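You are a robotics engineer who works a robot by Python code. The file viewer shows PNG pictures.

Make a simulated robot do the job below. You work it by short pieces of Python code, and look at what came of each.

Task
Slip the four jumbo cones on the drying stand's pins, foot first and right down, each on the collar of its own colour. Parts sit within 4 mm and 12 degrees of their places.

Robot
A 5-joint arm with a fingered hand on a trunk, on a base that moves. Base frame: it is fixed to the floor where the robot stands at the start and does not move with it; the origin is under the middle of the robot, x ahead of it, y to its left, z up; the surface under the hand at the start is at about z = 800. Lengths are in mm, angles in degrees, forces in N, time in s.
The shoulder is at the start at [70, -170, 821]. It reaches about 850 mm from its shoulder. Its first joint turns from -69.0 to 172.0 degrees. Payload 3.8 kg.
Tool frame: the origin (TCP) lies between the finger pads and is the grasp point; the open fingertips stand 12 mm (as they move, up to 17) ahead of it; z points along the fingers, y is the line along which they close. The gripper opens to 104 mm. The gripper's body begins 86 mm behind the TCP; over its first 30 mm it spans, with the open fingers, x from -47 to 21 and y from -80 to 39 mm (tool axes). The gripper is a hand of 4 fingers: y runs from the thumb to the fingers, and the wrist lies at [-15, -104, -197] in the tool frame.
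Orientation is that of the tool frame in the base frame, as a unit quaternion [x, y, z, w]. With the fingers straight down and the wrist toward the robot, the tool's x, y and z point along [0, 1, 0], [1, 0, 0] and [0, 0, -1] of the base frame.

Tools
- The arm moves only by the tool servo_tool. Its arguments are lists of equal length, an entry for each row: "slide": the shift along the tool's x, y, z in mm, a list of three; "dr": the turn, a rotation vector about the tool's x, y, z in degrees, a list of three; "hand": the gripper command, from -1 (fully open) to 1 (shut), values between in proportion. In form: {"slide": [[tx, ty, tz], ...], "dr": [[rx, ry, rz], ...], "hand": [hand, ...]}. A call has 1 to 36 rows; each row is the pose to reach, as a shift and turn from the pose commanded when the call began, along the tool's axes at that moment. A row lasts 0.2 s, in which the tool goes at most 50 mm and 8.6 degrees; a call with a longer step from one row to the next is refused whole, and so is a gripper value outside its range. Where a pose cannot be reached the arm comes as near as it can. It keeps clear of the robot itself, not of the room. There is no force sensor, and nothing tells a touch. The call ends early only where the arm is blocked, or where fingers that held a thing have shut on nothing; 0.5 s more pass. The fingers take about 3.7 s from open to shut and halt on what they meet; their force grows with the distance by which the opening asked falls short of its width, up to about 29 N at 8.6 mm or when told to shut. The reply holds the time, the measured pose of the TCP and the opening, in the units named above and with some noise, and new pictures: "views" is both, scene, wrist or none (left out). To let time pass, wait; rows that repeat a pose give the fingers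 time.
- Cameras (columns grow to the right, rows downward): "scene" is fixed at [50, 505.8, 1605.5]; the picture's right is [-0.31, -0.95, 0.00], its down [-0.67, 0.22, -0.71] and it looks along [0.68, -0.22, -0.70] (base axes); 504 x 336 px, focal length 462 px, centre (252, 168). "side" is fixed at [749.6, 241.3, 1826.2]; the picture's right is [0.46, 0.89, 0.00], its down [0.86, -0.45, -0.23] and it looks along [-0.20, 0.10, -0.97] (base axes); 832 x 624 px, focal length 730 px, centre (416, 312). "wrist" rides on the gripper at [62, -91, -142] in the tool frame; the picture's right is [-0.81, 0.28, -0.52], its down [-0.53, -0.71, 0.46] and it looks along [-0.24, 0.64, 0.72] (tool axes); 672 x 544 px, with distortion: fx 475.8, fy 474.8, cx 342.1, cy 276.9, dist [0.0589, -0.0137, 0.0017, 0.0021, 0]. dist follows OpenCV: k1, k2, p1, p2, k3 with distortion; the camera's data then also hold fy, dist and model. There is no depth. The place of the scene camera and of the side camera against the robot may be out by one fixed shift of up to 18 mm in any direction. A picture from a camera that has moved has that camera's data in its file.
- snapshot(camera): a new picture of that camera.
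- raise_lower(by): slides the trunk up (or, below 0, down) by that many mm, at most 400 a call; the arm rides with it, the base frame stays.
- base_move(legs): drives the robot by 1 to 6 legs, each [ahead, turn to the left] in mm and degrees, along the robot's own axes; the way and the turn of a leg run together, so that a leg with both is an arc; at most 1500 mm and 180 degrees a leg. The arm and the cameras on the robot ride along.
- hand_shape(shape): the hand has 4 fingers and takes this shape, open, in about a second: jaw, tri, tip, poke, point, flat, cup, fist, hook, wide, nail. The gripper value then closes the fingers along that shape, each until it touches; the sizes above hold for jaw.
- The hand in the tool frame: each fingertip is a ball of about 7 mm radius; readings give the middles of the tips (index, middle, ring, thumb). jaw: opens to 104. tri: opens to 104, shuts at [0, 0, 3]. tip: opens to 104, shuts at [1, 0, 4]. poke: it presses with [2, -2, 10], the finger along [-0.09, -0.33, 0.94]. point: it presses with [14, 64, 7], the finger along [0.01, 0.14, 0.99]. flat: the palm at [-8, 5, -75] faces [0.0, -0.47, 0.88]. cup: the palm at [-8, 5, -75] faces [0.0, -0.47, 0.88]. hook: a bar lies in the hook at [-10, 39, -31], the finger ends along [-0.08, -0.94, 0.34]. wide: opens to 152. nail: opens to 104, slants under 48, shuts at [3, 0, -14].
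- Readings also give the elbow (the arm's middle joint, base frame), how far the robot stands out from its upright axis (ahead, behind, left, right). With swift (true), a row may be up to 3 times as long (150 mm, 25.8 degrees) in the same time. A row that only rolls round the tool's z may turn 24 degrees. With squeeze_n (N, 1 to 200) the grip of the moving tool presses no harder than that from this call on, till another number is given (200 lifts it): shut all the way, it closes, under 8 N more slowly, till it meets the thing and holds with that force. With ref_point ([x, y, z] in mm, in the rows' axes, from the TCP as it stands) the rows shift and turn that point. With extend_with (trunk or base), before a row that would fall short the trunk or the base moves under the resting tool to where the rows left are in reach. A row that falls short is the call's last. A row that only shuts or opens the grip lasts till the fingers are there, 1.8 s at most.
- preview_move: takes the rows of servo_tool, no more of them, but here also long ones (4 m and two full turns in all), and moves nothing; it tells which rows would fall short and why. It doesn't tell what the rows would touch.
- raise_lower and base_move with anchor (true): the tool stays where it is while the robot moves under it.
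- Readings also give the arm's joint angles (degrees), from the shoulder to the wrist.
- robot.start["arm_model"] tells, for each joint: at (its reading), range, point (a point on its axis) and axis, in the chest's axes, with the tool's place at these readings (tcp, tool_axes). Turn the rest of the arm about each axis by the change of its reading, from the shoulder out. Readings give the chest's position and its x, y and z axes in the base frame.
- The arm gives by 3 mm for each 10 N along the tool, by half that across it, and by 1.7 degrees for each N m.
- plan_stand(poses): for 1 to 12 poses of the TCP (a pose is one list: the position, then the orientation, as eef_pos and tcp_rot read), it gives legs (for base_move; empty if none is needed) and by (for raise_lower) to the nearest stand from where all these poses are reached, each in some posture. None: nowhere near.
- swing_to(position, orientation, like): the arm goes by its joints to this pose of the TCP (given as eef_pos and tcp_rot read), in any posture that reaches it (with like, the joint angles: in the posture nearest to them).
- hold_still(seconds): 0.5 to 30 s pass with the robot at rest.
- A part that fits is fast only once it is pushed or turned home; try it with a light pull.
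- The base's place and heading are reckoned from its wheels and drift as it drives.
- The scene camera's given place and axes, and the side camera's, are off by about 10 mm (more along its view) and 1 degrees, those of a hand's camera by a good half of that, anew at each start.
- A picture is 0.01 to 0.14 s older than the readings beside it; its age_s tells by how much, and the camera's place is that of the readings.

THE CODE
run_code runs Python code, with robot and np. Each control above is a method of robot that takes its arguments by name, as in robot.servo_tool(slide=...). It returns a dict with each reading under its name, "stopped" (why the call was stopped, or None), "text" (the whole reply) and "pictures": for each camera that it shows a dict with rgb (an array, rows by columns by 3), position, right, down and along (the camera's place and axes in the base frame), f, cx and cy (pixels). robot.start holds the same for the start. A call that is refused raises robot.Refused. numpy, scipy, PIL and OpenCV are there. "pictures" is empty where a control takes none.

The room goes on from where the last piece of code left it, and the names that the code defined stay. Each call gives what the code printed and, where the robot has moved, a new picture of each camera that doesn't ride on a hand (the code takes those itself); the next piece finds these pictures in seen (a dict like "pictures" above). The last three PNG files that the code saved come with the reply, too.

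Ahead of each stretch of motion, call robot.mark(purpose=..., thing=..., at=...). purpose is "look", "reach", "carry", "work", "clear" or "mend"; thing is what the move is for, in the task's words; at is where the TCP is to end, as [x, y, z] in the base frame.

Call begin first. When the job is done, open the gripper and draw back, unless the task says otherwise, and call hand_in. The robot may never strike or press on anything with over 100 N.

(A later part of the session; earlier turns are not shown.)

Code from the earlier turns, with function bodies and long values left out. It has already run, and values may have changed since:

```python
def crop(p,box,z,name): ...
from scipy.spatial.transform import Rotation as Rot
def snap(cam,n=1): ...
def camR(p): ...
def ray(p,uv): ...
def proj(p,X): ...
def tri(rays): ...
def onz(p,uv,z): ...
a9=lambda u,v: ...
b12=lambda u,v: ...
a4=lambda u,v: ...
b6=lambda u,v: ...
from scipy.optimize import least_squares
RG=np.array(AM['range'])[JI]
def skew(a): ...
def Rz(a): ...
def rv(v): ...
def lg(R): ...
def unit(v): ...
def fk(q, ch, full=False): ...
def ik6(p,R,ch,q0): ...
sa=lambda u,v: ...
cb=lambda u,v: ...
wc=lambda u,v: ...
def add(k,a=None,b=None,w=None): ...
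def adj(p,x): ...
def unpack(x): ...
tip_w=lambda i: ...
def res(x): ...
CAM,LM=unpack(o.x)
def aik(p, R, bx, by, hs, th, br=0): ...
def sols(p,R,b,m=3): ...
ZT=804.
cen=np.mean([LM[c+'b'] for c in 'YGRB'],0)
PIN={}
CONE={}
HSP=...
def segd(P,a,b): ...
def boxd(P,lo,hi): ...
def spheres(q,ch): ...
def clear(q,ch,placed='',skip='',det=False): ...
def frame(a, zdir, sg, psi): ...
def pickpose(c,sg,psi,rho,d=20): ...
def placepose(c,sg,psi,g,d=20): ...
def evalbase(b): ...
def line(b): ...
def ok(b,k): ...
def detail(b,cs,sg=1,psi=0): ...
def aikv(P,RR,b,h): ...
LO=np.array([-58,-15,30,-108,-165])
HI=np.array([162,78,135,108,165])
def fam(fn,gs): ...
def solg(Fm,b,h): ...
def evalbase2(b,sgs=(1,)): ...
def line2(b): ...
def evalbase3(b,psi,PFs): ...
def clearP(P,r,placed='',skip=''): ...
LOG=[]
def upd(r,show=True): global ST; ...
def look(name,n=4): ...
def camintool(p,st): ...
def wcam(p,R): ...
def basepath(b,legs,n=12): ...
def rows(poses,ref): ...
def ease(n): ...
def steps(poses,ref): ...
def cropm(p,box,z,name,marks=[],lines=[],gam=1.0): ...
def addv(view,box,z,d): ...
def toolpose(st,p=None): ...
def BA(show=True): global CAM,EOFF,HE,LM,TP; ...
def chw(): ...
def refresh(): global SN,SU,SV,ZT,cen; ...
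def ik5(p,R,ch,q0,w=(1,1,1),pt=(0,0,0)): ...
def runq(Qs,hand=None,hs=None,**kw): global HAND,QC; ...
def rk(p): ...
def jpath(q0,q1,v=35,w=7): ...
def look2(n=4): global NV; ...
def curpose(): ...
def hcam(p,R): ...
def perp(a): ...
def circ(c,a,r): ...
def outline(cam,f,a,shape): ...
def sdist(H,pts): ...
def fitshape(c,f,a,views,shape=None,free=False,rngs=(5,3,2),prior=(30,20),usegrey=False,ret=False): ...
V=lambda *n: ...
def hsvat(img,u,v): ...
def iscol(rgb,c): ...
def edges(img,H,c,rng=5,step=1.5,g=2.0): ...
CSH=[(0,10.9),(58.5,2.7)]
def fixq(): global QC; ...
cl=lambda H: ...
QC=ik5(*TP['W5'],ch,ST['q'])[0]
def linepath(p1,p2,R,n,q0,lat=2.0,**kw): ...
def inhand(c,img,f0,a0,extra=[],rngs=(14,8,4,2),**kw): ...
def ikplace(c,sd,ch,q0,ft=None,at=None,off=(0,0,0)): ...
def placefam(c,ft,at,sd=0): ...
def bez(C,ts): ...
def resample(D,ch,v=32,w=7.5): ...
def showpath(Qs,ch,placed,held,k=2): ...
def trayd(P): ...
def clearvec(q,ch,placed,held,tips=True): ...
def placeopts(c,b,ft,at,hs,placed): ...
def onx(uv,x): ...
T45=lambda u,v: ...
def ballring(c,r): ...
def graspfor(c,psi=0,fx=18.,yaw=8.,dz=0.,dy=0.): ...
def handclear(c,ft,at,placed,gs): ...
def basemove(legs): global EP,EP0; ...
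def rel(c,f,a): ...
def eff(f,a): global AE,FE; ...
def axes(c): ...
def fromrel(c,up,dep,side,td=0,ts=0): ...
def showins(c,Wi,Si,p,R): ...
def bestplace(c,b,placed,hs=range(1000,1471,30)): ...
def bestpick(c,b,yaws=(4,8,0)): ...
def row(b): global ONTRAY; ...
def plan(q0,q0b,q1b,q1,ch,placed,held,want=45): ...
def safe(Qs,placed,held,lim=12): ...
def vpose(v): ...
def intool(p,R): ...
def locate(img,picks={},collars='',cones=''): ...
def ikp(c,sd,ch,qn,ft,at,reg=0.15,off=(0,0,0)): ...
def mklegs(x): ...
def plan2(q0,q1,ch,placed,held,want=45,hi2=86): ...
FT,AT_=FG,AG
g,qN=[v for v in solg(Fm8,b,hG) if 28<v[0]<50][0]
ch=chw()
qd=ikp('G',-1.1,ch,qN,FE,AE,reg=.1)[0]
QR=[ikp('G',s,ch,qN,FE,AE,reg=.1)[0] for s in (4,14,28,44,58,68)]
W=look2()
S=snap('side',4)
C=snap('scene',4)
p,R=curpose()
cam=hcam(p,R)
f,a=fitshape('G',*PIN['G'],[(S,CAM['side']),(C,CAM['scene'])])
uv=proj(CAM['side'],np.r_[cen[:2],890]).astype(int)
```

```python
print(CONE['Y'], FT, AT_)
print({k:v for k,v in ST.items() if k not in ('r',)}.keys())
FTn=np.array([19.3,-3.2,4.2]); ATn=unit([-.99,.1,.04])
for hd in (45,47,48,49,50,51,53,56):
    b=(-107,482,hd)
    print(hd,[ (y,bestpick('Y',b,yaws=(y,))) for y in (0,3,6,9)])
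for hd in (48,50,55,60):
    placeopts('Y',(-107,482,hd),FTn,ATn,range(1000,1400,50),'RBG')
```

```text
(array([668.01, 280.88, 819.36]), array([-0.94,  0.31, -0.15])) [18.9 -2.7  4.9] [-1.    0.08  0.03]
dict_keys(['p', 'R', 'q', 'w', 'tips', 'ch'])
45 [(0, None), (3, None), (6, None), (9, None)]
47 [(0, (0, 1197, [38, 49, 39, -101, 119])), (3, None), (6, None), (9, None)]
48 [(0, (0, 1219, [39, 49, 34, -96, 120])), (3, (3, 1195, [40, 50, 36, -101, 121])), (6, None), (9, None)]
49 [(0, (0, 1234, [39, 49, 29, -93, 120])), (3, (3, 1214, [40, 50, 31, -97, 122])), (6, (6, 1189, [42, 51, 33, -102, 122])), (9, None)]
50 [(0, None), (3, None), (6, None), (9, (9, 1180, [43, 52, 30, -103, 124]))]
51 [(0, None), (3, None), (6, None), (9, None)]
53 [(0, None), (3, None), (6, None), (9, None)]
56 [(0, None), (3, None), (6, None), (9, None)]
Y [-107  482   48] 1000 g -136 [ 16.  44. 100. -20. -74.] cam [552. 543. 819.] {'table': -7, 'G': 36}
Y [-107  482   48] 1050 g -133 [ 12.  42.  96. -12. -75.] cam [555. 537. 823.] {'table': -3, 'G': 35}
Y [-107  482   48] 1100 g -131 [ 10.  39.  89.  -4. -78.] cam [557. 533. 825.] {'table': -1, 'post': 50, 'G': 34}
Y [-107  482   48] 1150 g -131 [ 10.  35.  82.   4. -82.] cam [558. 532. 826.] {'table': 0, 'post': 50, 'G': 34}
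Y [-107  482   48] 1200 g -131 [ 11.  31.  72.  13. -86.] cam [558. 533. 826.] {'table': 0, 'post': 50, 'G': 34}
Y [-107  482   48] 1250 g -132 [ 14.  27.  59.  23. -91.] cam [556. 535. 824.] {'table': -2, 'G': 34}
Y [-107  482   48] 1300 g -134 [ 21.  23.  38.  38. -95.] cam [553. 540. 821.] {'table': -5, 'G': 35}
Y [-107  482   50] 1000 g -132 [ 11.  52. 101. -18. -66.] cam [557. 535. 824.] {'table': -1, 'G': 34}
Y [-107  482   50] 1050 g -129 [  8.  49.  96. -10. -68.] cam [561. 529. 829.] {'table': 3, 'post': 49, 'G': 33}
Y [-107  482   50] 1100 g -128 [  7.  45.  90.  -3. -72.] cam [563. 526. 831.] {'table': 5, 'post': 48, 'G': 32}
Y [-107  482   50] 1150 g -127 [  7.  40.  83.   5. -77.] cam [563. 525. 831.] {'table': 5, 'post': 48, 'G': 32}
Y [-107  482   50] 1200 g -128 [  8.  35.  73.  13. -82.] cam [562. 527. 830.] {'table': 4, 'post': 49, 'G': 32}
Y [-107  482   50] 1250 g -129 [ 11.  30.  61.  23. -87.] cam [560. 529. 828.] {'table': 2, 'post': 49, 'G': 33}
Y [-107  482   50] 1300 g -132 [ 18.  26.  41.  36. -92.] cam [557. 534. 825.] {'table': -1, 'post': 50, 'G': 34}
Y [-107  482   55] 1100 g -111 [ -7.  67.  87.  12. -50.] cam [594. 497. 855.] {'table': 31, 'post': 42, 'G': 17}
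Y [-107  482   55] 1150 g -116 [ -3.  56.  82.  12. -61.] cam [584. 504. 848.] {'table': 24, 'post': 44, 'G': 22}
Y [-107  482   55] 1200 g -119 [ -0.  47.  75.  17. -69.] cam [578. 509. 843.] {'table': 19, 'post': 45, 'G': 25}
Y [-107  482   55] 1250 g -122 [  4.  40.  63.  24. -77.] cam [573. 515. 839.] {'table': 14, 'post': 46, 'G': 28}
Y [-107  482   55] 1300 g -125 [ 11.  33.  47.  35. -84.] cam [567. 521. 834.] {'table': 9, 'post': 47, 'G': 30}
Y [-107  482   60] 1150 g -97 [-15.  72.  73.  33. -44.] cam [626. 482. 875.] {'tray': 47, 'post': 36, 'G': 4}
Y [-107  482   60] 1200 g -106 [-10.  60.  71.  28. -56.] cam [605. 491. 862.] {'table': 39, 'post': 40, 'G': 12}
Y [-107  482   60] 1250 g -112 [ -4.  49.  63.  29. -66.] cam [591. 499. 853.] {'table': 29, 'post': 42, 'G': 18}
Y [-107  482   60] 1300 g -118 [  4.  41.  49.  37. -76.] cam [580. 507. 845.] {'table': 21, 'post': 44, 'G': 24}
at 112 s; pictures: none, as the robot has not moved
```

```python
Fm=placefam('Y',FTn,ATn)
gs,P,RR=Fm
def handclear(p,R,placed='RBG',c0='Y'):
    P=p+HSP[:,:3]@R.T; r=HSP[:,3]; d={}
    d['table']=boxd(P,[440,-2000,0],[1200,900,ZT]); d['tray']=trayd(P); d['wall']=855-P[:,1]
    d['post']=segd(P,np.r_[cen[:2],ZT],np.r_[cen[:2],880])-11
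    for c in placed:
        b,a=PIN[c]; d[c]=np.minimum(np.minimum(segd(P,b-3*a,b)-14,segd(P,b,b+a*58)-5),segd(P,b,b+a*25)-9)
    return {k:(round((v-r).min()),int((v-r).argmin())) for k,v in d.items() if (v-r).min()<40}
for i in range(0,361,10): print(gs[i],(P[i]+RR[i]@HSP[-1,:3]).round(),handclear(P[i],RR[i]))
```

```text
-180.0 [470. 703. 799.] {'table': (-42, 16)}
-170.0 [460. 666. 809.] {'table': (-34, 16)}
-160.0 [456. 629. 822.] {'table': (-21, 15)}
-150.0 [459. 593. 838.] {'table': (-21, 15)}
-140.0 [468. 559. 856.] {'table': (-14, 15), 'G': (39, 0)}
-130.0 [483. 527. 874.] {'table': (1, 15), 'G': (33, 0)}
-120.0 [504. 500. 894.] {'table': (17, 15), 'G': (26, 1)}
-110.0 [530. 477. 914.] {'table': (32, 15), 'G': (16, 1)}
-100.0 [560. 460. 933.] {'post': (37, 0), 'G': (7, 1)}
-90.0 [593. 449. 951.] {'post': (33, 0), 'G': (-8, 2)}
-80.0 [628. 444. 968.] {'post': (30, 0), 'G': (-24, 2)}
-70.0 [665. 446. 983.] {'post': (27, 0), 'G': (-11, 2)}
-60.0 [702. 454. 995.] {'post': (24, 0), 'G': (-12, 10)}
-50.0 [ 738.  468. 1004.] {'post': (23, 0), 'R': (33, 2), 'G': (-5, 10)}
-40.0 [ 771.  488. 1010.] {'post': (23, 0), 'R': (23, 12), 'B': (38, 0), 'G': (-15, 8)}
-30.0 [ 802.  513. 1013.] {'post': (23, 0), 'R': (6, 12), 'B': (33, 0), 'G': (-12, 8)}
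-20.0 [ 828.  542. 1012.] {'post': (25, 0), 'R': (2, 12), 'B': (25, 1), 'G': (5, 6)}
-10.0 [ 850.  575. 1008.] {'post': (28, 0), 'R': (12, 10), 'B': (14, 1), 'G': (6, 6)}
0.0 [ 866.  611. 1001.] {'post': (31, 0), 'R': (17, 10), 'B': (6, 1), 'G': (14, 6)}
10.0 [876. 648. 990.] {'post': (34, 3), 'R': (27, 8), 'B': (-11, 2), 'G': (22, 3)}
20.0 [880. 685. 977.] {'post': (31, 3), 'R': (29, 8), 'B': (-24, 2), 'G': (25, 3)}
30.0 [877. 721. 961.] {'post': (28, 3), 'R': (35, 8), 'B': (-8, 2), 'G': (29, 3)}
40.0 [868. 755. 944.] {'post': (26, 3), 'B': (-12, 10), 'G': (34, 3)}
50.0 [853. 787. 925.] {'table': (30, 15), 'wall': (26, 16), 'post': (25, 3), 'B': (-3, 10)}
60.0 [832. 814. 905.] {'table': (14, 15), 'wall': (-1, 16), 'post': (26, 3), 'B': (-17, 8)}
70.0 [806. 837. 885.] {'table': (-1, 15), 'wall': (-24, 16), 'post': (28, 3), 'B': (-9, 8)}
80.0 [776. 854. 866.] {'table': (-16, 15), 'wall': (-41, 16), 'post': (30, 3), 'B': (4, 6)}
90.0 [743. 865. 848.] {'table': (-21, 15), 'wall': (-52, 16), 'post': (34, 3), 'B': (7, 6)}
100.0 [707. 870. 831.] {'table': (-21, 15), 'wall': (-57, 16), 'post': (38, 3), 'B': (15, 6)}
110.0 [671. 868. 816.] {'table': (-27, 16), 'wall': (-55, 16), 'B': (22, 3)}
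120.0 [634. 860. 804.] {'table': (-39, 16), 'wall': (-47, 16), 'B': (25, 3)}
130.0 [598. 846. 795.] {'table': (-42, 16), 'wall': (-33, 16), 'B': (30, 3)}
140.0 [564. 826. 789.] {'table': (-42, 16), 'wall': (-13, 16), 'B': (35, 3)}
150.0 [534. 801. 786.] {'table': (-42, 16), 'wall': (12, 16)}
160.0 [507. 772. 787.] {'table': (-42, 16)}
170.0 [486. 739. 791.] {'table': (-42, 16)}
180.0 [470. 703. 799.] {'table': (-42, 16)}
at 112 s; pictures: none, as the robot has not moved
```

```python
import time
t0=time.time(); RES=[]
for x in range(-200,61,20):
  for y in range(300,521,20):
    for hd in range(30,90,2):
        b=(x,y,hd); pk=bestpick('Y',b,yaws=(6,))
        if not pk: continue
        best=None
        for h in range(1000,1400,25):
            for g,q in solg(Fm,b,h):
                if -121<g<-113:
                    sc=abs(h-pk[1])
                    if best is None or sc<best[0]: best=(sc,h,round(g),q.round().astype(int).tolist())
        RES.append((b,pk,best))
print(time.time()-t0,len(RES))
for r in RES:
    if r[2]: print(r)
```

```text
2.364227056503296 251
((-140, 500, 60), (6, 1036, [50, 71, 28, -108, 110]), (189, 1225, -114, [-2, 52, 58, 31, -64]))
at 112 s; pictures: none, as the robot has not moved
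```

```python
for psi in (-12,-8,-4,0,4,8,12):
    p0_,R0=graspfor('Y',0,yaw=6); p1_,R1=graspfor('Y',psi,yaw=6)
    T=R1.T@R0; ft=T@(FTn-[0,0,3.6])+[0,0,3.6]; at=T@ATn
    F2=placefam('Y',ft,at)
    print('psi',psi,'toolz',R1[:,2].round(2))
    for hd in range(40,64,2):
        b=(-107,482,hd); s=[(round(h),q.round().astype(int).tolist()) for h,q in sols(p1_,R1,b) if h<1470]
        if not s: continue
        best=None
        for h in range(1000,1400,25):
            for g,q in solg(F2,b,h):
                d=clearvec(q,np.array([b[0],b[1],h,b[2]]),'RBG',False,False); d.pop('Y'); m=min(d.values())
                if best is None or m>best[0]: best=(round(m),h,round(g),q.round().astype(int).tolist())
        print('   ',hd,s,best)
```

```text
psi -12 toolz [-0.06  0.03 -1.  ]
psi -8 toolz [-0.  0. -1.]
    54 [(1123, [49, 59, 26, -108, 112])] (-42, 1025, -107, [-5, 75, 86, 21, -45])
psi -4 toolz [ 0.06 -0.03 -1.  ]
psi 0 toolz [ 0.13 -0.06 -0.99]
    48 [(1152, [42, 52, 40, -109, 121])] (-42, 1000, -136, [16, 44, 100, -20, -74])
    50 [(1206, [42, 51, 28, -98, 123])] (-42, 1000, -132, [11, 52, 101, -18, -66])
psi 4 toolz [ 0.19 -0.09 -0.98]
    48 [(1206, [38, 49, 37, -100, 127])] (-42, 1000, -137, [17, 43, 102, -26, -73])
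    50 [(1238, [38, 49, 28, -93, 128])] (-42, 1000, -134, [13, 50, 103, -24, -66])
psi 8 toolz [ 0.25 -0.11 -0.96]
    46 [(1153, [35, 50, 52, -110, 128])] (-42, 1000, -139, [22, 35, 102, -32, -79])
    48 [(1227, [34, 48, 39, -97, 132])] (-42, 1000, -138, [19, 41, 103, -32, -73])
    50 [(1257, [34, 48, 30, -90, 133])] (-42, 1000, -136, [15, 48, 104, -31, -66])
psi 12 toolz [ 0.31 -0.14 -0.94]
    46 [(1172, [31, 49, 55, -107, 133])] (-42, 1000, -140, [23, 34, 103, -37, -77])
    48 [(1235, [30, 47, 44, -96, 136])] (-42, 1000, -139, [21, 40, 104, -37, -72])
    50 [(1266, [30, 47, 35, -89, 138])] (-42, 1000, -138, [17, 46, 105, -37, -66])
    52 [(1286, [31, 47, 27, -83, 139])] (-42, 1000, -136, [13, 53, 106, -36, -58])
at 112 s; pictures: none, as the robot has not moved
```

```python
print(robot.start['arm_model'])
import types
used=set()
for k,v in list(globals().items()):
    if isinstance(v,types.FunctionType) and v.__globals__ is globals():
        def names(co):
            s=set(co.co_names)
            for c_ in co.co_consts:
                if isinstance(c_,types.CodeType): s|=names(c_)
            return s
        for n in names(v.__code__):
            if n in globals() and not callable(globals()[n]) and len(n)<=3: used.add((n,k))
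print(sorted(used))
```

```text
{'at': [126.96, -8.68, 0.0, 21.7, 0.0, -111.66, 8.68], 'range': [[-66.0, 170.0], [-23.0, 147.0], [0.0, 0.0], [2.0, 144.0], [0.0, 0.0], [-115.0, 115.0], [-172.0, 172.0]], 'point': [[70.0, -100.3, 0.1], [70.0, -169.5, 0.1], [150.4, -154.1, 60.6], [320.3, -118.3, 225.6], [392.0, -103.9, 287.0], [490.6, -76.9, 450.3], [523.7, -76.9, 406.4]], 'axis': [[0.0, -1.0, 0.0001], [0.6012, -0.0001, -0.7991], [0.0, 0.0, 0.0], [0.1205, -0.9885, 0.0908], [0.0, 0.0, 0.0], [0.1205, -0.9885, 0.0908], [0.6017, 0.0, -0.7987]], 'slides': [False, False, False, False, False, False, False], 'tcp': [595.0, -61.9, 253.1], 'tool_axes': [[-0.0001, 1.0, 0.0], [1.0, 0.0001, -0.0001], [-0.0001, 0.0, -1.0]]}
[('AE', 'eff'), ('AT', 'fk'), ('AT_', 'ikplace'), ('AT_', 'showins'), ('AX', 'fk'), ('C0', 'BA'), ('C0', 'V'), ('C0', 'unpack'), ('CAM', 'BA'), ('CAM', 'V'), ('CAM', 'showins'), ('CR', 'BA'), ('CR', 'wcam'), ('CSH', 'fitshape'), ('CSH', 'inhand'), ('CSH', 'locate'), ('CSH', 'showins'), ('CT', 'BA'), ('CT', 'wcam'), ('EP', 'basemove'), ('EP', 'chw'), ('EP', 'curpose'), ('EP', 'look2'), ('EP', 'rk'), ('EP0', 'basemove'), ('EP0', 'chw'), ('E_', 'aik'), ('E_', 'aikv'), ('FE', 'eff'), ('FT', 'ikplace'), ('FT', 'showins'), ('F_', 'aik'), ('F_', 'aikv'), ('HE', 'BA'), ('HE', 'axes'), ('HE', 'ballring'), ('HE', 'hcam'), ('HE', 'locate'), ('HE', 'placeopts'), ('HE', 'rel'), ('HI', 'bestpick'), ('HI', 'evalbase2'), ('HI', 'evalbase3'), ('HI', 'solg'), ('HS', 'sols'), ('HSP', 'handclear'), ('HSP', 'spheres'), ('I3', 'BA'), ('I3', 'fk'), ('JI', 'upd'), ('K2', 'fk'), ('KP', 'evalbase'), ('KS', 'fk'), ('KS2', 'locate'), ('KSH', 'showins'), ('LE', 'aik'), ('LE', 'aikv'), ('LF', 'aik'), ('LF', 'aikv'), ('LM', 'BA'), ('LM', '_cv'), ('LM', 'clear'), ('LM', 'clearP'), ('LM', 'clearvec'),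 ('LM', 'intool'), ('LM', 'locate'), ('LM', 'refresh'), ('LM', 'showins'), ('LM', 'trayd'), ('LO', 'bestpick'), ('LO', 'evalbase2'), ('LO', 'evalbase3'), ('LO', 'solg'), ('LOG', 'basemove'), ('LOG', 'chw'), ('LOG', 'upd'), ('NV', 'look2'), ('OBS', 'BA'), ('OBS', 'add'), ('OBS', 'addv'), ('OBS', 'res'), ('OFF', 'aik'), ('OFF', 'aikv'), ('PF', 'evalbase2'), ('PFN', 'bestplace'), ('PIN', '_cv'), ('PIN', 'axes'), ('PIN', 'clear'), ('PIN', 'clearP'), ('PIN', 'clearvec'), ('PIN', 'handclear'), ('PIN', 'ikp'), ('PIN', 'ikplace'), ('PIN', 'intool'), ('PIN', 'locate'), ('PIN', 'placefam'), ('PIN', 'placepose'), ('PIN', 'refresh'), ('PIN', 'rel'), ('PIN', 'showins'), ('PP', 'evalbase'), ('PT', 'fk'), ('Q0', 'tip_w'), ('QC', 'basemove'), ('QC', 'eff'), ('QC', 'fixq'), ('QC', 'runq'), ('QC', 'safe'), ('R0', 'fk'), ('RES', 'line'), ('RES', 'ok'), ('RG', 'ik5'), ('RG', 'ik6'), ('RG', 'ikp'), ('RG', 'ikplace'), ('RG', 'sols'), ('S0', 'BA'), ('S0', 'V'), ('S0', 'unpack'), ('SH', 'aik'), ('SH', 'aikv'), ('SN', '_cv'), ('SN', 'clear'), ('SN', 'clearP'), ('SN', 'clearvec'), ('SN', 'refresh'), ('ST', 'basemove'), ('ST', 'curpose'), ('ST', 'fixq'), ('ST', 'inhand'), ('ST', 'look'), ('ST', 'runq'), ('ST', 'upd'), ('SU', '_cv'), ('SU', 'clear'), ('SU', 'clearP'), ('SU', 'clearvec'), ('SU', 'refresh'), ('SV', '_cv'), ('SV', 'clear'), ('SV', 'clearP'), ('SV', 'clearvec'), ('SV', 'refresh'), ('T', 'BA'), ('T', '_cv'), ('T', 'adj'), ('T', 'aik'), ('T', 'aikv'), ('T', 'camR'), ('T', 'camintool'), ('T', 'clearvec'), ('T', 'edges'), ('T', 'eff'), ('T', 'fitshape'), ('T', 'frame'), ('T', 'handclear'), ('T', 'hcam'), ('T', 'ik5'), ('T', 'ik6'), ('T', 'inhand'), ('T', 'intool'), ('T', 'placefam'), ('T', 'resample'), ('T', 'rk'), ('T', 'rows'), ('T', 'sdist'), ('T', 'spheres'), ('T', 'steps'), ('T', 'upd'),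 ('T', 'wcam'), ('TH', 'circ'), ('TP', 'BA'), ('U_T', 'aik'), ('U_T', 'aikv'), ('U_T', 'detail'), ('W0', 'BA'), ('W0', 'hcam'), ('W0', 'unpack'), ('W0', 'wcam'), ('W_T', 'aik'), ('W_T', 'aikv'), ('ZT', '_cv'), ('ZT', 'clear'), ('ZT', 'clearP'), ('ZT', 'clearvec'), ('ZT', 'handclear'), ('ZT', 'refresh'), ('ZT', 'trayd'), ('bG', 'mklegs'), ('cen', '_cv'), ('cen', 'clear'), ('cen', 'clearP'), ('cen', 'clearvec'), ('cen', 'handclear'), ('cen', 'refresh'), ('ch', 'mklegs'), ('ct', 'ballring'), ('ct', 'onx'), ('cv2', 'hsvat'), ('cv2', 'iscol'), ('cv2', 'ray'), ('np', 'BA'), ('np', 'Rz'), ('np', '_cv'), ('np', 'adj'), ('np', 'aik'), ('np', 'aikv'), ('np', 'axes'), ('np', 'basepath'), ('np', 'bestpick'), ('np', 'bestplace'), ('np', 'bez'), ('np', 'boxd'), ('np', 'camR'), ('np', 'camintool'), ('np', 'chw'), ('np', 'circ'), ('np', 'cl'), ('np', 'clear'), ('np', 'clearP'), ('np', 'clearvec'), ('np', 'crop'), ('np', 'detail'), ('np', 'ease'), ('np', 'edges'), ('np', 'evalbase2'), ('np', 'evalbase3'), ('np', 'fam'), ('np', 'fitshape'), ('np', 'fk'), ('np', 'frame'), ('np', 'fromrel'), ('np', 'graspfor'), ('np', 'handclear'), ('np', 'hsvat'), ('np', 'ik5'), ('np', 'ik6'), ('np', 'ikp'), ('np', 'ikplace'), ('np', 'inhand'), ('np', 'iscol'), ('np', 'lg'), ('np', 'linepath'), ('np', 'locate'), ('np', 'outline'), ('np', 'perp'), ('np', 'pickpose'), ('np', 'placefam'), ('np', 'placeopts'), ('np', 'placepose'), ('np', 'plan'), ('np', 'plan2'), ('np', 'proj'), ('np', 'ray'), ('np', 'refresh'), ('np', 'rel'), ('np', 'res'), ('np', 'resample'), ('np', 'rk'), ('np', 'runq'), ('np', 'rv'), ('np', 'sdist'), ('np', 'segd'), ('np', 'skew'), ('np', 'snap'), ('np', 'solg'), ('np', 'sols'), ('np', 'spheres'), ('np', 'steps'), ('np', 'tip_w'), ('np', 'trayd'), ('np', 'tri'), ('np', 'unit'), ('np', 'unpack'),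 ('np', 'upd'), ('r_', 'BA'), ('r_', '_cv'), ('r_', 'chw'), ('r_', 'clear'), ('r_', 'clearP'), ('r_', 'clearvec'), ('r_', 'edges'), ('r_', 'handclear'), ('r_', 'ik5'), ('r_', 'ik6'), ('r_', 'ikp'), ('r_', 'ikplace'), ('r_', 'plan'), ('r_', 'plan2'), ('r_', 'resample'), ('r_', 'trayd'), ('r_', 'unpack'), ('r_', 'upd'), ('s', 'tip_w'), ('x', 'BA'), ('x', 'fitshape'), ('x', 'ik5'), ('x', 'ik6'), ('x', 'ikp'), ('x', 'ikplace'), ('x', 'locate'), ('x', 'plan'), ('x', 'plan2')]
at 112 s; pictures: none, as the robot has not moved
```

```python
R0=Rot.from_matrix(np.array(robot.start['arm_model']['tool_axes']).T).as_matrix()
for l in LOG[-3:]:
    P_,Q_=fk(l['q'],l['ch']); print(P_-l['p'],lg(Q_@l['R'].T))
print(fk(QR[-1],ch)[0])
```

```text
[ 0.94 -0.69  0.31] [-0.2  -0.09 -0.1 ]
[ 0.76  0.11 -1.25] [-0.14 -0.02 -0.01]
[-0.05 -1.72 -1.56] [ 0.01 -0.    0.01]
[648.51 552.25 965.23]
at 112 s; pictures: none, as the robot has not moved
```

```python
def search_psi(xy,psis,hds,yaw=6):
    for psi in psis:
        _,Ra=graspfor('Y',0,yaw=6); p1,Rb=graspfor('Y',psi,yaw=6); p2,Rc=graspfor('Y',psi,yaw=yaw)
        Tm=Rb.T@Ra; ft=Tm@(FTn-[0,0,3.6])+[0,0,3.6]; at=Tm@ATn
        F2=placefam('Y',ft,at)
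        print('psi',psi,'toolz',Rc[:,2].round(2))
        for hd in hds:
            b=(xy[0],xy[1],hd); s=[(round(h),q.round().astype(int).tolist()) for h,q in sols(p2,Rc,b) if h<1470]
            best=None
            for h in range(1000,1400,25):
                for g,q in solg(F2,b,h):
                    d=clearvec(q,np.array([b[0],b[1],h,b[2]],float),'RBG',False,False); d.pop('Y'); m=min(d.values())
                    if best is None or m>best[0]: best=(round(m),h,round(g),q.round().astype(int).tolist())
            print('   ',hd,s,best)
search_psi((-107,482),(-8,-4,0,4,8),(48,49,50,51,52,54,56,58))
```

```text
psi -8 toolz [-0.  0. -1.]
    48 [] (-14, 1100, -131, [11, 39, 83, 8, -84])
    49 [] (-11, 1075, -129, [9, 44, 87, 5, -78])
    50 [] (-8, 1075, -127, [7, 47, 88, 6, -74])
    51 [] (-3, 1025, -124, [5, 57, 93, 2, -64])
    52 [] (4, 1000, -119, [2, 67, 94, 5, -54])
    54 [(1123, [49, 59, 26, -108, 112])] (13, 1075, -113, [-3, 64, 85, 18, -57])
    56 [] (12, 1150, -113, [-3, 55, 75, 26, -65])
    58 [] (12, 1175, -110, [-4, 56, 69, 32, -65])
psi -4 toolz [ 0.06 -0.03 -1.  ]
    48 [] (-7, 1100, -131, [10, 39, 87, 2, -81])
    49 [] (-5, 1150, -129, [9, 37, 79, 10, -82])
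    50 [] (-1, 1100, -127, [7, 45, 87, 3, -74])
    51 [(1167, [46, 54, 28, -103, 118])] (2, 1100, -125, [5, 48, 87, 5, -71])
    52 [] (8, 1025, -121, [2, 63, 95, -1, -56])
    54 [] (17, 1100, -115, [-3, 60, 86, 12, -58])
    56 [] (17, 1175, -115, [-3, 53, 75, 22, -66])
    58 [] (17, 1225, -115, [-2, 48, 65, 30, -70])
psi 0 toolz [ 0.13 -0.06 -0.99]
    48 [(1152, [42, 52, 40, -109, 121])] (0, 1175, -131, [10, 33, 77, 8, -84])
    49 [(1189, [42, 51, 33, -102, 122])] (3, 1125, -129, [8, 40, 86, 0, -77])
    50 [(1206, [42, 51, 28, -98, 123])] (5, 1150, -127, [7, 40, 83, 5, -77])
    51 [] (9, 1125, -125, [5, 46, 87, 2, -71])
    52 [] (13, 1075, -123, [2, 56, 93, -3, -61])
    54 [] (22, 1100, -116, [-4, 62, 89, 6, -55])
    56 [] (22, 1200, -117, [-2, 50, 74, 18, -67])
    58 [] (22, 1250, -116, [-1, 45, 63, 27, -71])
psi 4 toolz [ 0.19 -0.09 -0.98]
    48 [(1206, [38, 49, 37, -100, 127])] (8, 1200, -131, [10, 32, 76, 7, -83])
    49 [(1225, [38, 49, 32, -96, 128])] (10, 1200, -129, [9, 34, 76, 7, -81])
    50 [(1238, [38, 49, 28, -93, 128])] (13, 1150, -128, [7, 41, 86, -1, -74])
    51 [] (15, 1175, -126, [5, 41, 82, 3, -74])
    52 [] (18, 1175, -124, [3, 43, 82, 4, -71])
    54 [] (27, 1125, -119, [-3, 57, 89, 1, -57])
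    56 [] (26, 1225, -118, [-1, 46, 73, 15, -68])
    58 [] (26, 1275, -118, [1, 43, 62, 24, -71])
psi 8 toolz [ 0.25 -0.11 -0.96]
    48 [(1227, [34, 48, 39, -97, 132])] (16, 1250, -131, [12, 28, 68, 10, -84])
    49 [(1244, [34, 47, 35, -93, 133])] (18, 1250, -130, [11, 30, 68, 10, -83])
    50 [(1257, [34, 48, 30, -90, 133])] (20, 1225, -128, [8, 34, 75, 5, -78])
    51 [(1266, [35, 48, 27, -87, 134])] (23, 1175, -127, [5, 41, 85, -3, -71])
    52 [] (25, 1200, -125, [4, 41, 81, 2, -71])
    54 [] (31, 1175, -121, [-1, 49, 85, 0, -63])
    56 [] (31, 1275, -121, [2, 40, 66, 16, -72])
    58 [] (31, 1325, -121, [6, 37, 51, 27, -75])
at 112 s; pictures: none, as the robot has not moved
```

```python
def search_leg(psi,yaw,ds,hds,lim=12):
    _,Ra=graspfor('Y',0,yaw=6); p1,Rb=graspfor('Y',psi,yaw=6); p2,Rc=graspfor('Y',psi,yaw=yaw)
    Tm=Rb.T@Ra; ft=Tm@(FTn-[0,0,3.6])+[0,0,3.6]; at=Tm@ATn
    F2=placefam('Y',ft,at); c0=chw()
    for d_ in ds:
        top=None
        for hd in hds:
            b=basepath((c0[0],c0[1],c0[3]),[(d_,hd-c0[3])])[-1]
            s=[(round(h),q.round().astype(int).tolist()) for h,q in sols(p2,Rc,b) if h<1470 and q[2]>27 and q[3]>-108]
            if not s: continue
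            for h in range(1000,1400,25):
                for g,q in solg(F2,b,h):
                    d=clearvec(q,np.array([b[0],b[1],h,b[2]],float),'RBG',False,False); d.pop('Y'); m=min(d.values())
                    if top is None or m>top[0]: top=(round(m,1),np.round(b).tolist(),s,h,round(g),q.round().astype(int).tolist())
        print(psi,yaw,d_,top)
for psi in (0,3):
    search_leg(psi,6,range(-240,41,40),range(20,70,1))
```

```text
0 6 -240 None
0 6 -200 None
0 6 -160 None
0 6 -120 None
0 6 -80 (np.float64(8.6), [-125.0, 406.0, 57.0], [(1152, [45, 55, 30, -106, 124])], 1175, -125, [12, 39, 70, 9, -79])
0 6 -40 (np.float64(5.9), [-117.0, 444.0, 53.0], [(1177, [44, 52, 30, -103, 124])], 1150, -127, [10, 39, 79, 4, -78])
0 6 0 (np.float64(5.6), [-106.0, 482.0, 50.0], [(1211, [42, 50, 27, -97, 123])], 1125, -127, [6, 43, 87, 1, -74])
0 6 40 (np.float64(2.5), [-93.0, 518.0, 46.0], [(1226, [40, 49, 30, -95, 122])], 1125, -129, [5, 41, 91, 1, -76])
3 6 -240 None
3 6 -200 None
3 6 -160 None
3 6 -120 (np.float64(15.1), [-132.0, 367.0, 60.0], [(1150, [45, 55, 32, -107, 128])], 1200, -125, [16, 36, 63, 9, -80])
3 6 -80 (np.float64(12.4), [-126.0, 406.0, 56.0], [(1172, [43, 52, 32, -104, 128])], 1200, -127, [14, 35, 67, 9, -81])
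3 6 -40 (np.float64(11.6), [-117.0, 444.0, 53.0], [(1209, [41, 50, 29, -98, 128])], 1175, -127, [10, 38, 77, 4, -78])
3 6 0 (np.float64(11.0), [-106.0, 482.0, 50.0], [(1235, [39, 49, 27, -93, 127])], 1150, -128, [6, 41, 85, 0, -75])
3 6 40 (np.float64(7.9), [-93.0, 518.0, 46.0], [(1247, [37, 47, 30, -92, 126])], 1150, -130, [5, 39, 89, 0, -76])
at 112 s; pictures: none, as the robot has not moved
```

```python
CONE['Y']=(np.array([669.,281.,818.]),unit([-0.938,0.312,-0.149]))
ch=chw(); ch2=ch.copy(); ch2[3]=48.6
pg,Rg=graspfor('Y',0,fx=18.5,yaw=5.5,dy=-.8)
qg,e1_,e2_=ik5(pg,Rg,ch2,np.array([42,51,33,-102,122.])); print(qg,e1_,e2_)
qh,e1_,e2_=ik5(pg+[0,0,24],Rg,ch2,qg); print(qh,e1_,e2_)
qh2,e1_,e2_=ik5(pg+[0,0,70],Rg,ch2,qg); print(qh2,e1_,e2_)
def optmid():
    hds=np.linspace(ch[3],ch2[3],16)
    def f(q):
        pen=[max(0,50-v)*4 for hd in hds for v in clearvec(q,np.r_[ch[:3],hd],'RBG',False).values()]
        return np.r_[(q-QC)*[.6,.6,.6,.3,.15],(q-qh2)*[.6,.6,.6,.3,.15],pen,max(0,28-q[2])*20,max(0,-108-q[3])*20]
    best=None
    for q0 in (QC+[0,6,2,5,0],QC+[8,4,4,8,20],QC+[0,0,10,10,30]):
        o=least_squares(f,q0)
        print(o.cost,o.x)
        if best is None or o.cost<best.cost: best=o
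    return best.x
qm=optmid()
for hd in np.linspace(ch[3],ch2[3],8): print(round(hd),fk(qm,np.r_[ch[:3],hd])[0].round(),{k:round(v) for k,v in clearvec(qm,np.r_[ch[:3],hd],'RBG',False).items() if v<90})
```

```text
[  41.26   50.5    34.2  -102.44  121.99] [ 0.  0. -0.] [-0.13 -0.07  0.04]
[  41.43   51.71   37.9  -106.78  120.76] [ 0.  0. -0.] [-0.69 -0.32  0.17]
[  48.4    54.39   36.2  -112.    114.44] [ 0.04 -0.01 -0.02] [ 2.04 -5.16  1.24]
322.82005525076556 [  29.38   82.25   27.98 -108.     78.34]
322.82005524376126 [  29.38   82.25   27.98 -108.     78.34]
322.8200552474544 [  29.38   82.25   27.98 -108.     78.34]
94 [ 696.  600. 1038.] {'wall': 50}
88 [ 704.  509. 1038.] {}
81 [ 702.  417. 1038.] {}
75 [ 689.  326. 1038.] {}
68 [ 667.  238. 1038.] {}
62 [ 634.  152. 1038.] {}
55 [ 592.   70. 1038.] {}
49 [ 541.   -6. 1038.] {}
at 112 s; pictures: none, as the robot has not moved
```

```python
D=plan2(QC,qm,ch,'RBG',False,want=45)
Q1=resample(D,ch); showpath(Q1,ch,'RBG',False,1)
print(safe(Q1,'RBG',False))
print([ {k:round(v) for k,v in clearvec(q,ch,'RBG',False,False).items() if v<45} for q in D[:120:15]])
```

```text
11 rows
0 [  11.   75.   27. -108.   43.] [652. 553. 974.] {'wall': 52, 'G': 17}
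1 [  11.   76.   28. -109.   44.] [658. 555. 992.] {'wall': 51, 'G': 34}
2 [  11.   79.   29. -109.   46.] [ 667.  559. 1019.] {'wall': 48}
3 [  12.   82.   31. -110.   49.] [ 675.  563. 1046.] {'wall': 46}
4 [  14.   83.   31. -110.   53.] [ 682.  569. 1063.] {'wall': 45}
5 [  17.   84.   31. -109.   58.] [ 688.  575. 1063.] {'wall': 45}
6 [  20.   83.   30. -108.   64.] [ 690.  583. 1049.] {'wall': 45}
7 [  24.   82.   29. -108.   70.] [ 692.  593. 1034.] {'wall': 45}
8 [  27.   81.   28. -107.   74.] [ 693.  599. 1029.] {'wall': 46}
9 [  29.   82.   28. -108.   77.] [ 695.  601. 1034.] {'wall': 48}
10 [  29.   82.   28. -108.   78.] [ 696.  600. 1038.] {'wall': 50}
every row is in reach [17, 34, 48, 46, 45, 45, 45, 45, 46, 48, 50]
True
[{'G': 31}, {}, {}, {}, {}, {}, {}, {'wall': 45}]
at 112 s; pictures: scene, side
```

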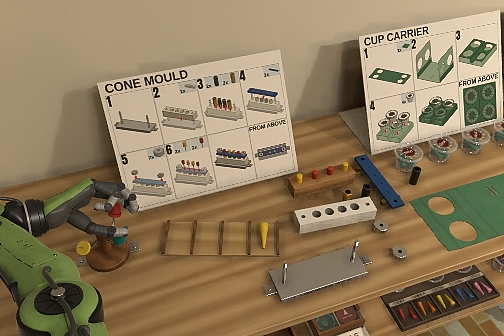

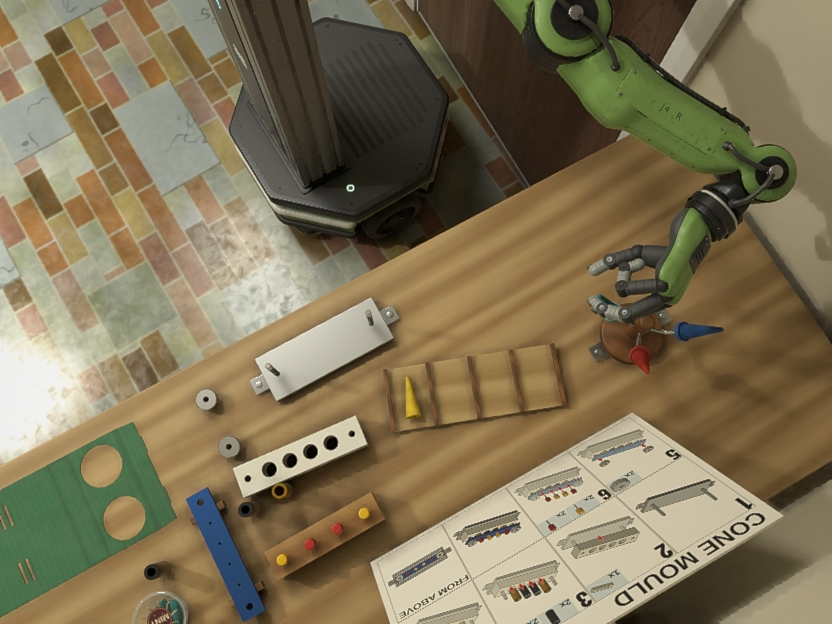

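```python
def trymid(q):
    q=np.array(q,float)
    D=[QC+(q-QC)*t for t in np.linspace(0,1,21)]
    cs=[clearvec(x,ch,'RBG',False,False) for x in D]
    print(q,'path',{k:round(min(c[k] for c in cs[1:])) for k in cs[0] if min(c[k] for c in cs)<70},'z',[round(fk(x,ch)[0][2]) for x in D[::4]])
    cs=[clearvec(q,np.r_[ch[:3],hd],'RBG',False) for hd in np.linspace(ch[3],ch2[3]-2,48)]
    print('    sweep',{k:round(min(c[k] for c in cs)) for k in cs[0] if min(c[k] for c in cs)<100},fk(q,ch2)[0].round())
for q in (qm,[17,84,31,-109,58],[22,84,29,-108,66],[25,84,28,-108,72],[20,83,28,-108,62]): trymid(q)
```

```text
[  29.38   82.25   27.98 -108.     78.34] path {'wall': 42, 'G': 35} z [965, 977, 990, 1005, 1021, 1038]
    sweep {'wall': 50, 'G': 85, 'R': 99} [ 541.   -6. 1038.]
[  17.   84.   31. -109.   58.] path {'wall': 46, 'G': 35} z [965, 984, 1004, 1024, 1045, 1067]
    sweep {'wall': 47} [ 518.  -19. 1067.]
[  22.   84.   29. -108.   66.] path {'wall': 47, 'G': 35} z [965, 983, 1001, 1020, 1040, 1060]
    sweep {'wall': 54} [ 524.  -21. 1060.]
[  25.   84.   28. -108.   72.] path {'wall': 47, 'G': 35} z [965, 982, 999, 1017, 1037, 1057]
    sweep {'wall': 58, 'G': 100} [ 528.  -20. 1057.]
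[  20.   83.   28. -108.   62.] path {'wall': 49, 'G': 34} z [965, 981, 997, 1014, 1032, 1050]
    sweep {'wall': 55, 'G': 90} [ 515.  -21. 1050.]
at 112 s; pictures: none, as the robot has not moved
```

```python
qm=np.array([27,83,28,-108,75.]); trymid(qm)
Q1=resample([QC+(qm-QC)*t for t in np.linspace(0,1,200)],ch)
assert safe(Q1,'RBG',False,lim=8)
robot.mark(purpose='reach',thing='yellow cone',at=rk(pg))
runq(Q1,hand=0.35)
basemove([[0,round(48.6-chw()[3],1)]])
```

```text
[  27.   83.   28. -108.   75.] path {'wall': 45, 'G': 35} z [965, 979, 994, 1010, 1028, 1046]
    sweep {'wall': 54, 'G': 90} [ 534.  -13. 1046.]
Traceback (most recent call last):
  File "code104", line 3, in <module>
    Q1=resample([QC+(qm-QC)*t for t in np.linspace(0,1,200)],ch)
  File "code36", line 35, in resample
    return [np.array([np.interp(x,cs,D[:,j]) for j in range(5)]) for x in u]
                                     ~^^^^^
TypeError: list indices must be integers or slices, not tuple
at 112 s; pictures: none, as the robot has not moved
```

```python
Q1=resample(np.array([QC+(qm-QC)*t for t in np.linspace(0,1,200)]),ch)
assert safe(Q1,'RBG',False,lim=8)
robot.mark(purpose='reach',thing='yellow cone',at=rk(pg))
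r=runq(Q1,hand=0.35)
assert r['stopped'] is None and np.abs(ST['q']-QC).max()<2.5
basemove([[0,round(48.6-chw()[3],1)]])
```

```text
every row is in reach [11, 17, 29, 42, 45, 47, 50, 52, 54]
t 114.0 stop None p [ 690.8  594.2 1044.7] q [  27.3   83.1   28.  -107.9   74.8] ch [-111.3   482.7  1184.9    94.33] w 32.8 fk-p [-0.63  1.66  1.37] [-0.08 -0.18 -0.06]
  dq [ 0.3  0.1  0.   0.1 -0.2] dp [ 0.36  0.36 -0.  ] ['fingertips: [[9.2, 23.6, 3.0], [-9.3, 23.8, 3.7], [-24.6, -7.2, -55.8], [0.7, -25.1, 3.3]]']
t 116.6 stop None p [ 539.1    1.2 1043.7] q [  27.1   83.1   28.1 -108.1   75.1] ch [-110.9   482.8  1184.8    49.83] w 32.8 fk-p [0.6  0.69 2.59] [-0.04  0.02 -0.07]
chest [-105.88  482.22 1184.8    49.5 ] dq [ 0.1  0.1  0.1 -0.1  0.1]
at 117 s; pictures: scene, side
```

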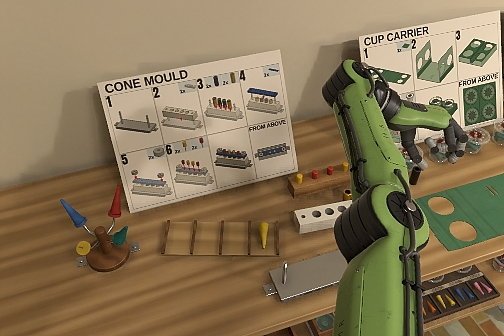

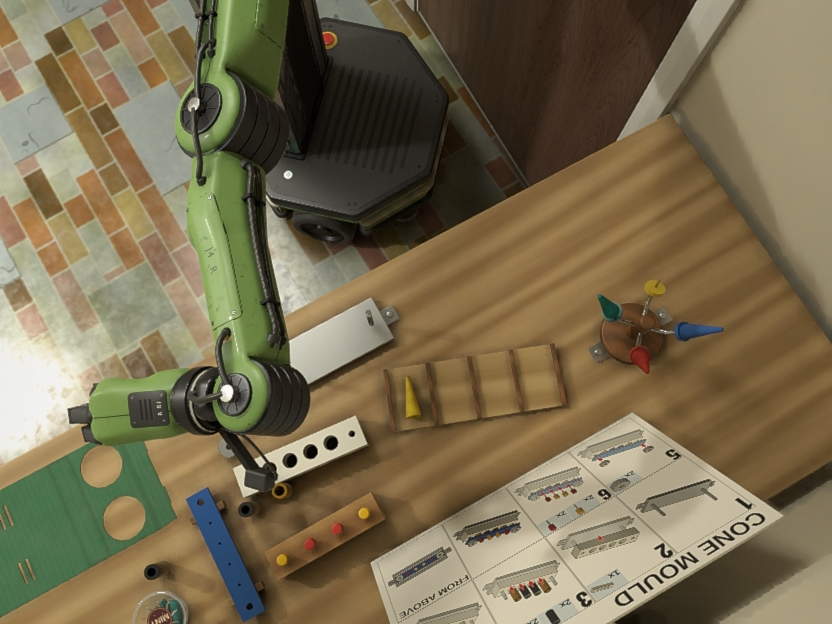

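```python
S=snap('side',6); C=snap('scene',6)
for k in 'RBG':
    f,a=fitshape(k,*PIN[k],[(S,CAM['side']),(C,CAM['scene'])],rngs=(2,1.5)); rel(k,f,a)
f,a=fitshape('Y',*CONE['Y'],[(S,CAM['side']),(C,CAM['scene'])],rngs=(2,1.5))
ch=chw()
for psi,yaw in ((0,6),(0,7),(0,8),(-1,7),(-2,6)):
    pg,Rg=graspfor('Y',psi,fx=18.5,yaw=yaw,dy=-.8)
    qg,e1_,e2_=ik5(pg,Rg,ch,np.array([42,51,33,-102,122.])); print(psi,yaw,qg,e1_,e2_)
pg,Rg=graspfor('Y',0,fx=18.5,yaw=7,dy=-.8)
qg=ik5(pg,Rg,ch,qg)[0]; qh=ik5(pg+[0,0,28],Rg,ch,qg)[0]; print(qh, {k:round(v) for k,v in clearvec(qg,ch,'RBG',False,False).items() if v<90})
D=plan(QC,QC+(qh-QC)*.15,qh+(qh-qg)*1.3,qh,ch,'RBG',False,want=45)
Q2=resample(D,ch); showpath(Q2,ch,'RBG',False,1); safe(Q2,'RBG',False)
uv=proj(CAM['scene'],np.r_[cen[:2],890]).astype(int)
cropm(C,(uv[0]-50,uv[1]-55,uv[0]+50,uv[1]+45),10,'b.png',gam=.7,lines=[cl(outline(CAM['scene'],*PIN[k],CSH)) for k in 'RGB'])
uv=proj(CAM['side'],np.r_[cen[:2],890]).astype(int)
cropm(S,(uv[0]-80,uv[1]-80,uv[0]+80,uv[1]+80),6,'a.png',gam=.7,lines=[cl(outline(CAM['side'],*PIN[k],CSH)) for k in 'RGB'])
```

```text
R f [747.19 580.57 886.91] a [0.331, -0.336, 0.882] az -45.4 el 61.9  n [41, 58] med 0.12 sd [0.52 0.2  0.56 0.44 0.51]
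   rel: up 1.86 depth -0.39 side -0.95 | tilt depth -0.2 side 2.0
B f [743.6  652.2  884.26] a [0.351, 0.367, 0.861] az 46.3 el 59.5  n [87, 64] med 0.09 sd [0.18 0.21 0.26 0.18 0.4 ]
   rel: up -1.86 depth -0.19 side 0.23 | tilt depth 0.5 side -0.2
G f [676.74 583.21 879.08] a [-0.351, -0.362, 0.864] az -134.2 el 59.7  n [63, 49] med 0.27 sd [0.24 0.2  0.35 0.37 0.34]
   rel: up -7.26 depth 0.15 side 0.68 | tilt depth -0.0 side 0.3
Y f [670.43 281.71 813.36] a [-0.948, 0.311, -0.061] az 161.8 el -3.5  n [90, 39] med 0.23 sd [0.34 0.18 1.1  0.33 2.68]
0 6 [  41.71   51.32   32.32 -102.18  122.15] [ 0.  0. -0.] [-0.63 -0.34  0.18]
0 7 [  42.21   51.31   31.65 -102.08  122.84] [ 0.  0. -0.] [-0.32 -0.17  0.09]
0 8 [  42.71   51.3    30.98 -101.96  123.54] [ 0.  0. -0.] [-0.01 -0.    0.  ]
-1 7 [  43.12   51.4    30.4  -101.63  121.96] [-0. -0.  0.] [ 0.1   0.06 -0.03]
-2 6 [  43.51   51.5    29.84 -101.29  120.39] [-0. -0.  0.] [ 0.22  0.14 -0.08]
[  42.34   52.73   36.05 -107.23  121.41] {'table': 27, 'tray': 14, 'stuff': 38}
15 rows
0 [  27.   82.   28. -108.   76.] [ 546.    3. 1037.] {}
1 [  28.   80.   29. -108.   79.] [ 554.   16. 1023.] {}
2 [  30.   78.   31. -109.   82.] [ 568.   37. 1005.] {}
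3 [  31.   76.   33. -109.   85.] [582.  61. 990.] {}
4 [  34.   74.   35. -110.   87.] [597.  86. 979.] {}
5 [  36.   72.   36. -110.   89.] [612. 112. 970.] {}
6 [  38.   70.   38. -110.   91.] [627. 139. 964.] {}
7 [  41.   68.   39. -110.   94.] [640. 166. 957.] {}
8 [  43.   65.   40. -110.   97.] [651. 194. 949.] {}
9 [  44.   63.   40. -110.  101.] [659. 221. 936.] {'stuff': 54}
10 [  44.   60.   40. -110.  107.] [662. 247. 919.] {'stuff': 45}
11 [  44.   57.   40. -110.  113.] [660. 267. 895.] {'tray': 49, 'stuff': 41}
12 [  43.   55.   38. -109.  118.] [656. 280. 872.] {'table': 52, 'tray': 25, 'stuff': 43}
13 [  43.   53.   37. -108.  120.] [652. 286. 856.] {'table': 35, 'tray': 10, 'stuff': 40}
14 [  42.   53.   36. -107.  121.] [651. 287. 847.] {'table': 27, 'tray': 3, 'stuff': 39}
every row is in reach [151, 137, 119, 105, 94, 86, 80, 73, 65, 54, 45, 41, 25, 10, 3]
at 117 s; pictures: scene, side, b.png, a.png
```

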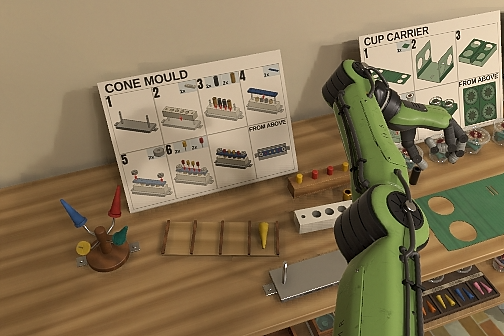

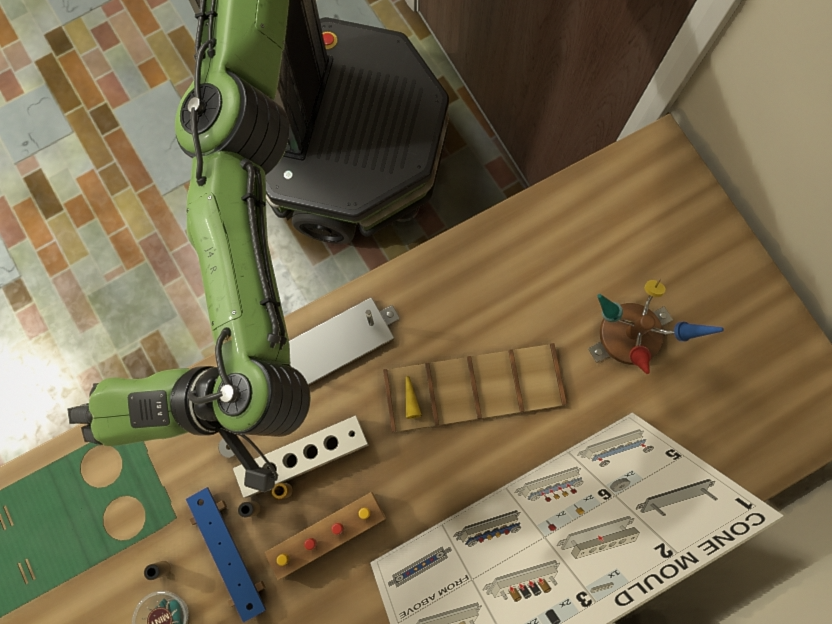

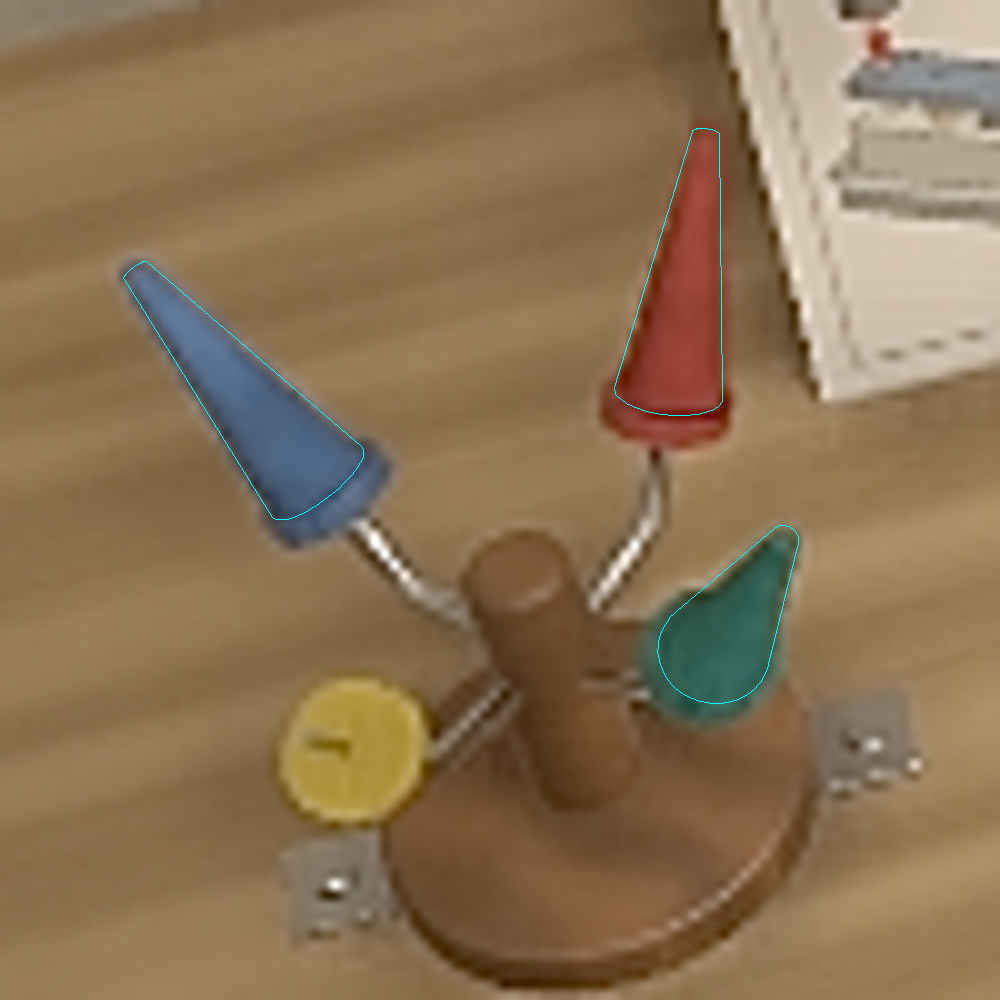

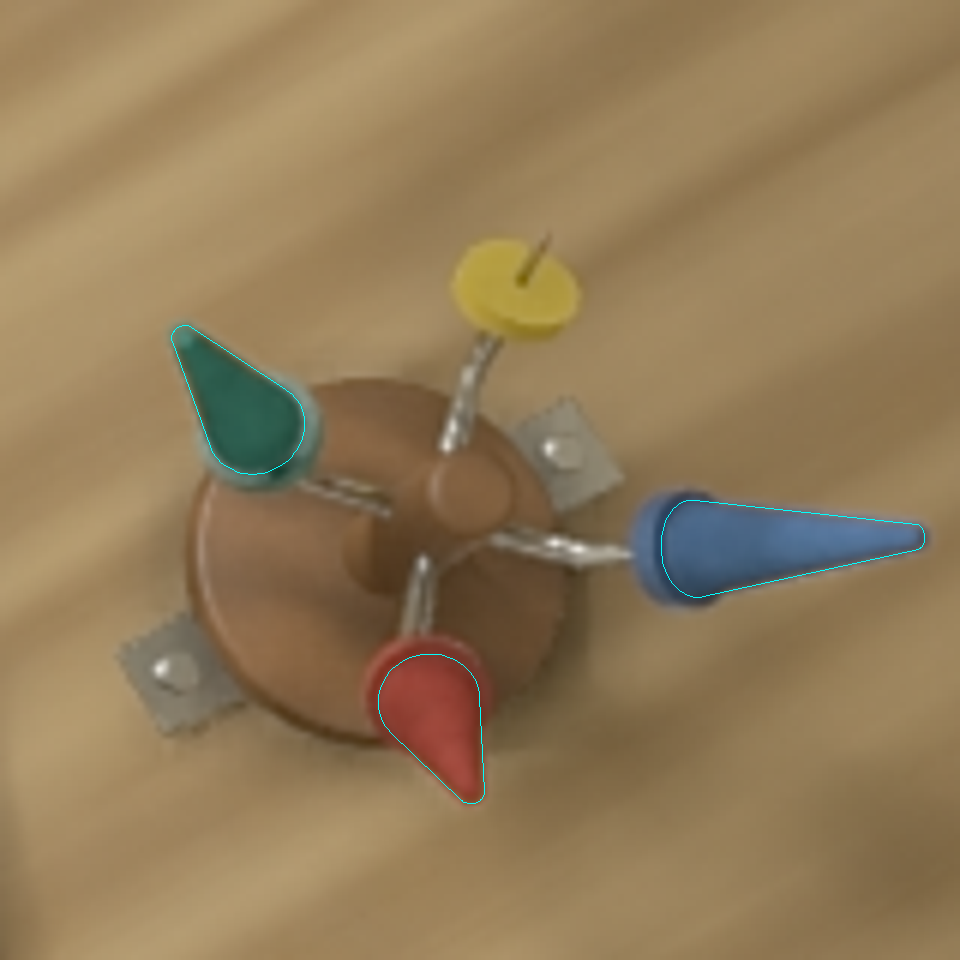

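```python
robot.mark(purpose='reach',thing='yellow cone',at=rk(pg))
r=runq(Q2,hand=0.55)
W=look2(); S=snap('side',4)
p,R=curpose()
f0,a0=R.T@(CONE['Y'][0]-p),R.T@CONE['Y'][1]; print(f0,a0)
ft,at=inhand('Y',W,f0,a0)
cam=hcam(p,R)
cropm(W,(0,0,672,544),1.6,'b.png',gam=.8,lines=[cl(outline(cam,*CONE['Y'],CSH))],marks=[proj(cam,v) for k,v in LM.items() if (v-cam['position'])@cam['along']>60])
uv=proj(CAM['side'],CONE['Y'][0]).astype(int)
cropm(S,(uv[0]-60,uv[1]-70,uv[0]+60,uv[1]+50),8,'c.png',gam=.7,lines=[cl(outline(CAM['side'],*CONE['Y'],CSH))],marks=[proj(CAM['side'],p+R@t) for t in ST['tips']])
```

```text
t 120.1 stop None p [646.9 293.7 848.6] q [  42.4   52.8   36.4 -107.4  121.5] ch [-111.1   482.6  1184.8    49.88] w 25.7 fk-p [ 1.15 -1.09  0.51] [-0.06  0.1  -0.02]
  dq [ 0.06  0.07  0.35 -0.17  0.09] dp [1.02 0.86 2.12] ['fingertips: [[9.0, 19.2, 3.5], [-9.4, 18.2, 4.2], [-24.2, -6.2, -54.8], [0.1, -20.0, 2.4]]']
W41
[14.64 -1.6  33.12] [-0.99  0.12  0.02]
Y f [671.93 285.05 821.54] a [-0.943, 0.291, -0.161] az 162.8 el -9.3  n [106] med 0.16 sd [0.17 0.2  0.44 0.36 0.57]
  in tool f [16.   -6.47 29.67] a [-0.989, 0.145, 0.029] psi -1.7 yaw 8.3
   tip 0 along 9.9 radial [  2.77  24.24 -26.46] gap 26.5
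   tip 1 along 28.0 radial [  2.24  20.62 -26.3 ] gap 26.5
   tip 3 along 13.0 radial [ -3.09 -15.41 -27.65] gap 22.7
at 120 s; pictures: scene, side, a.png, b.png, c.png
```

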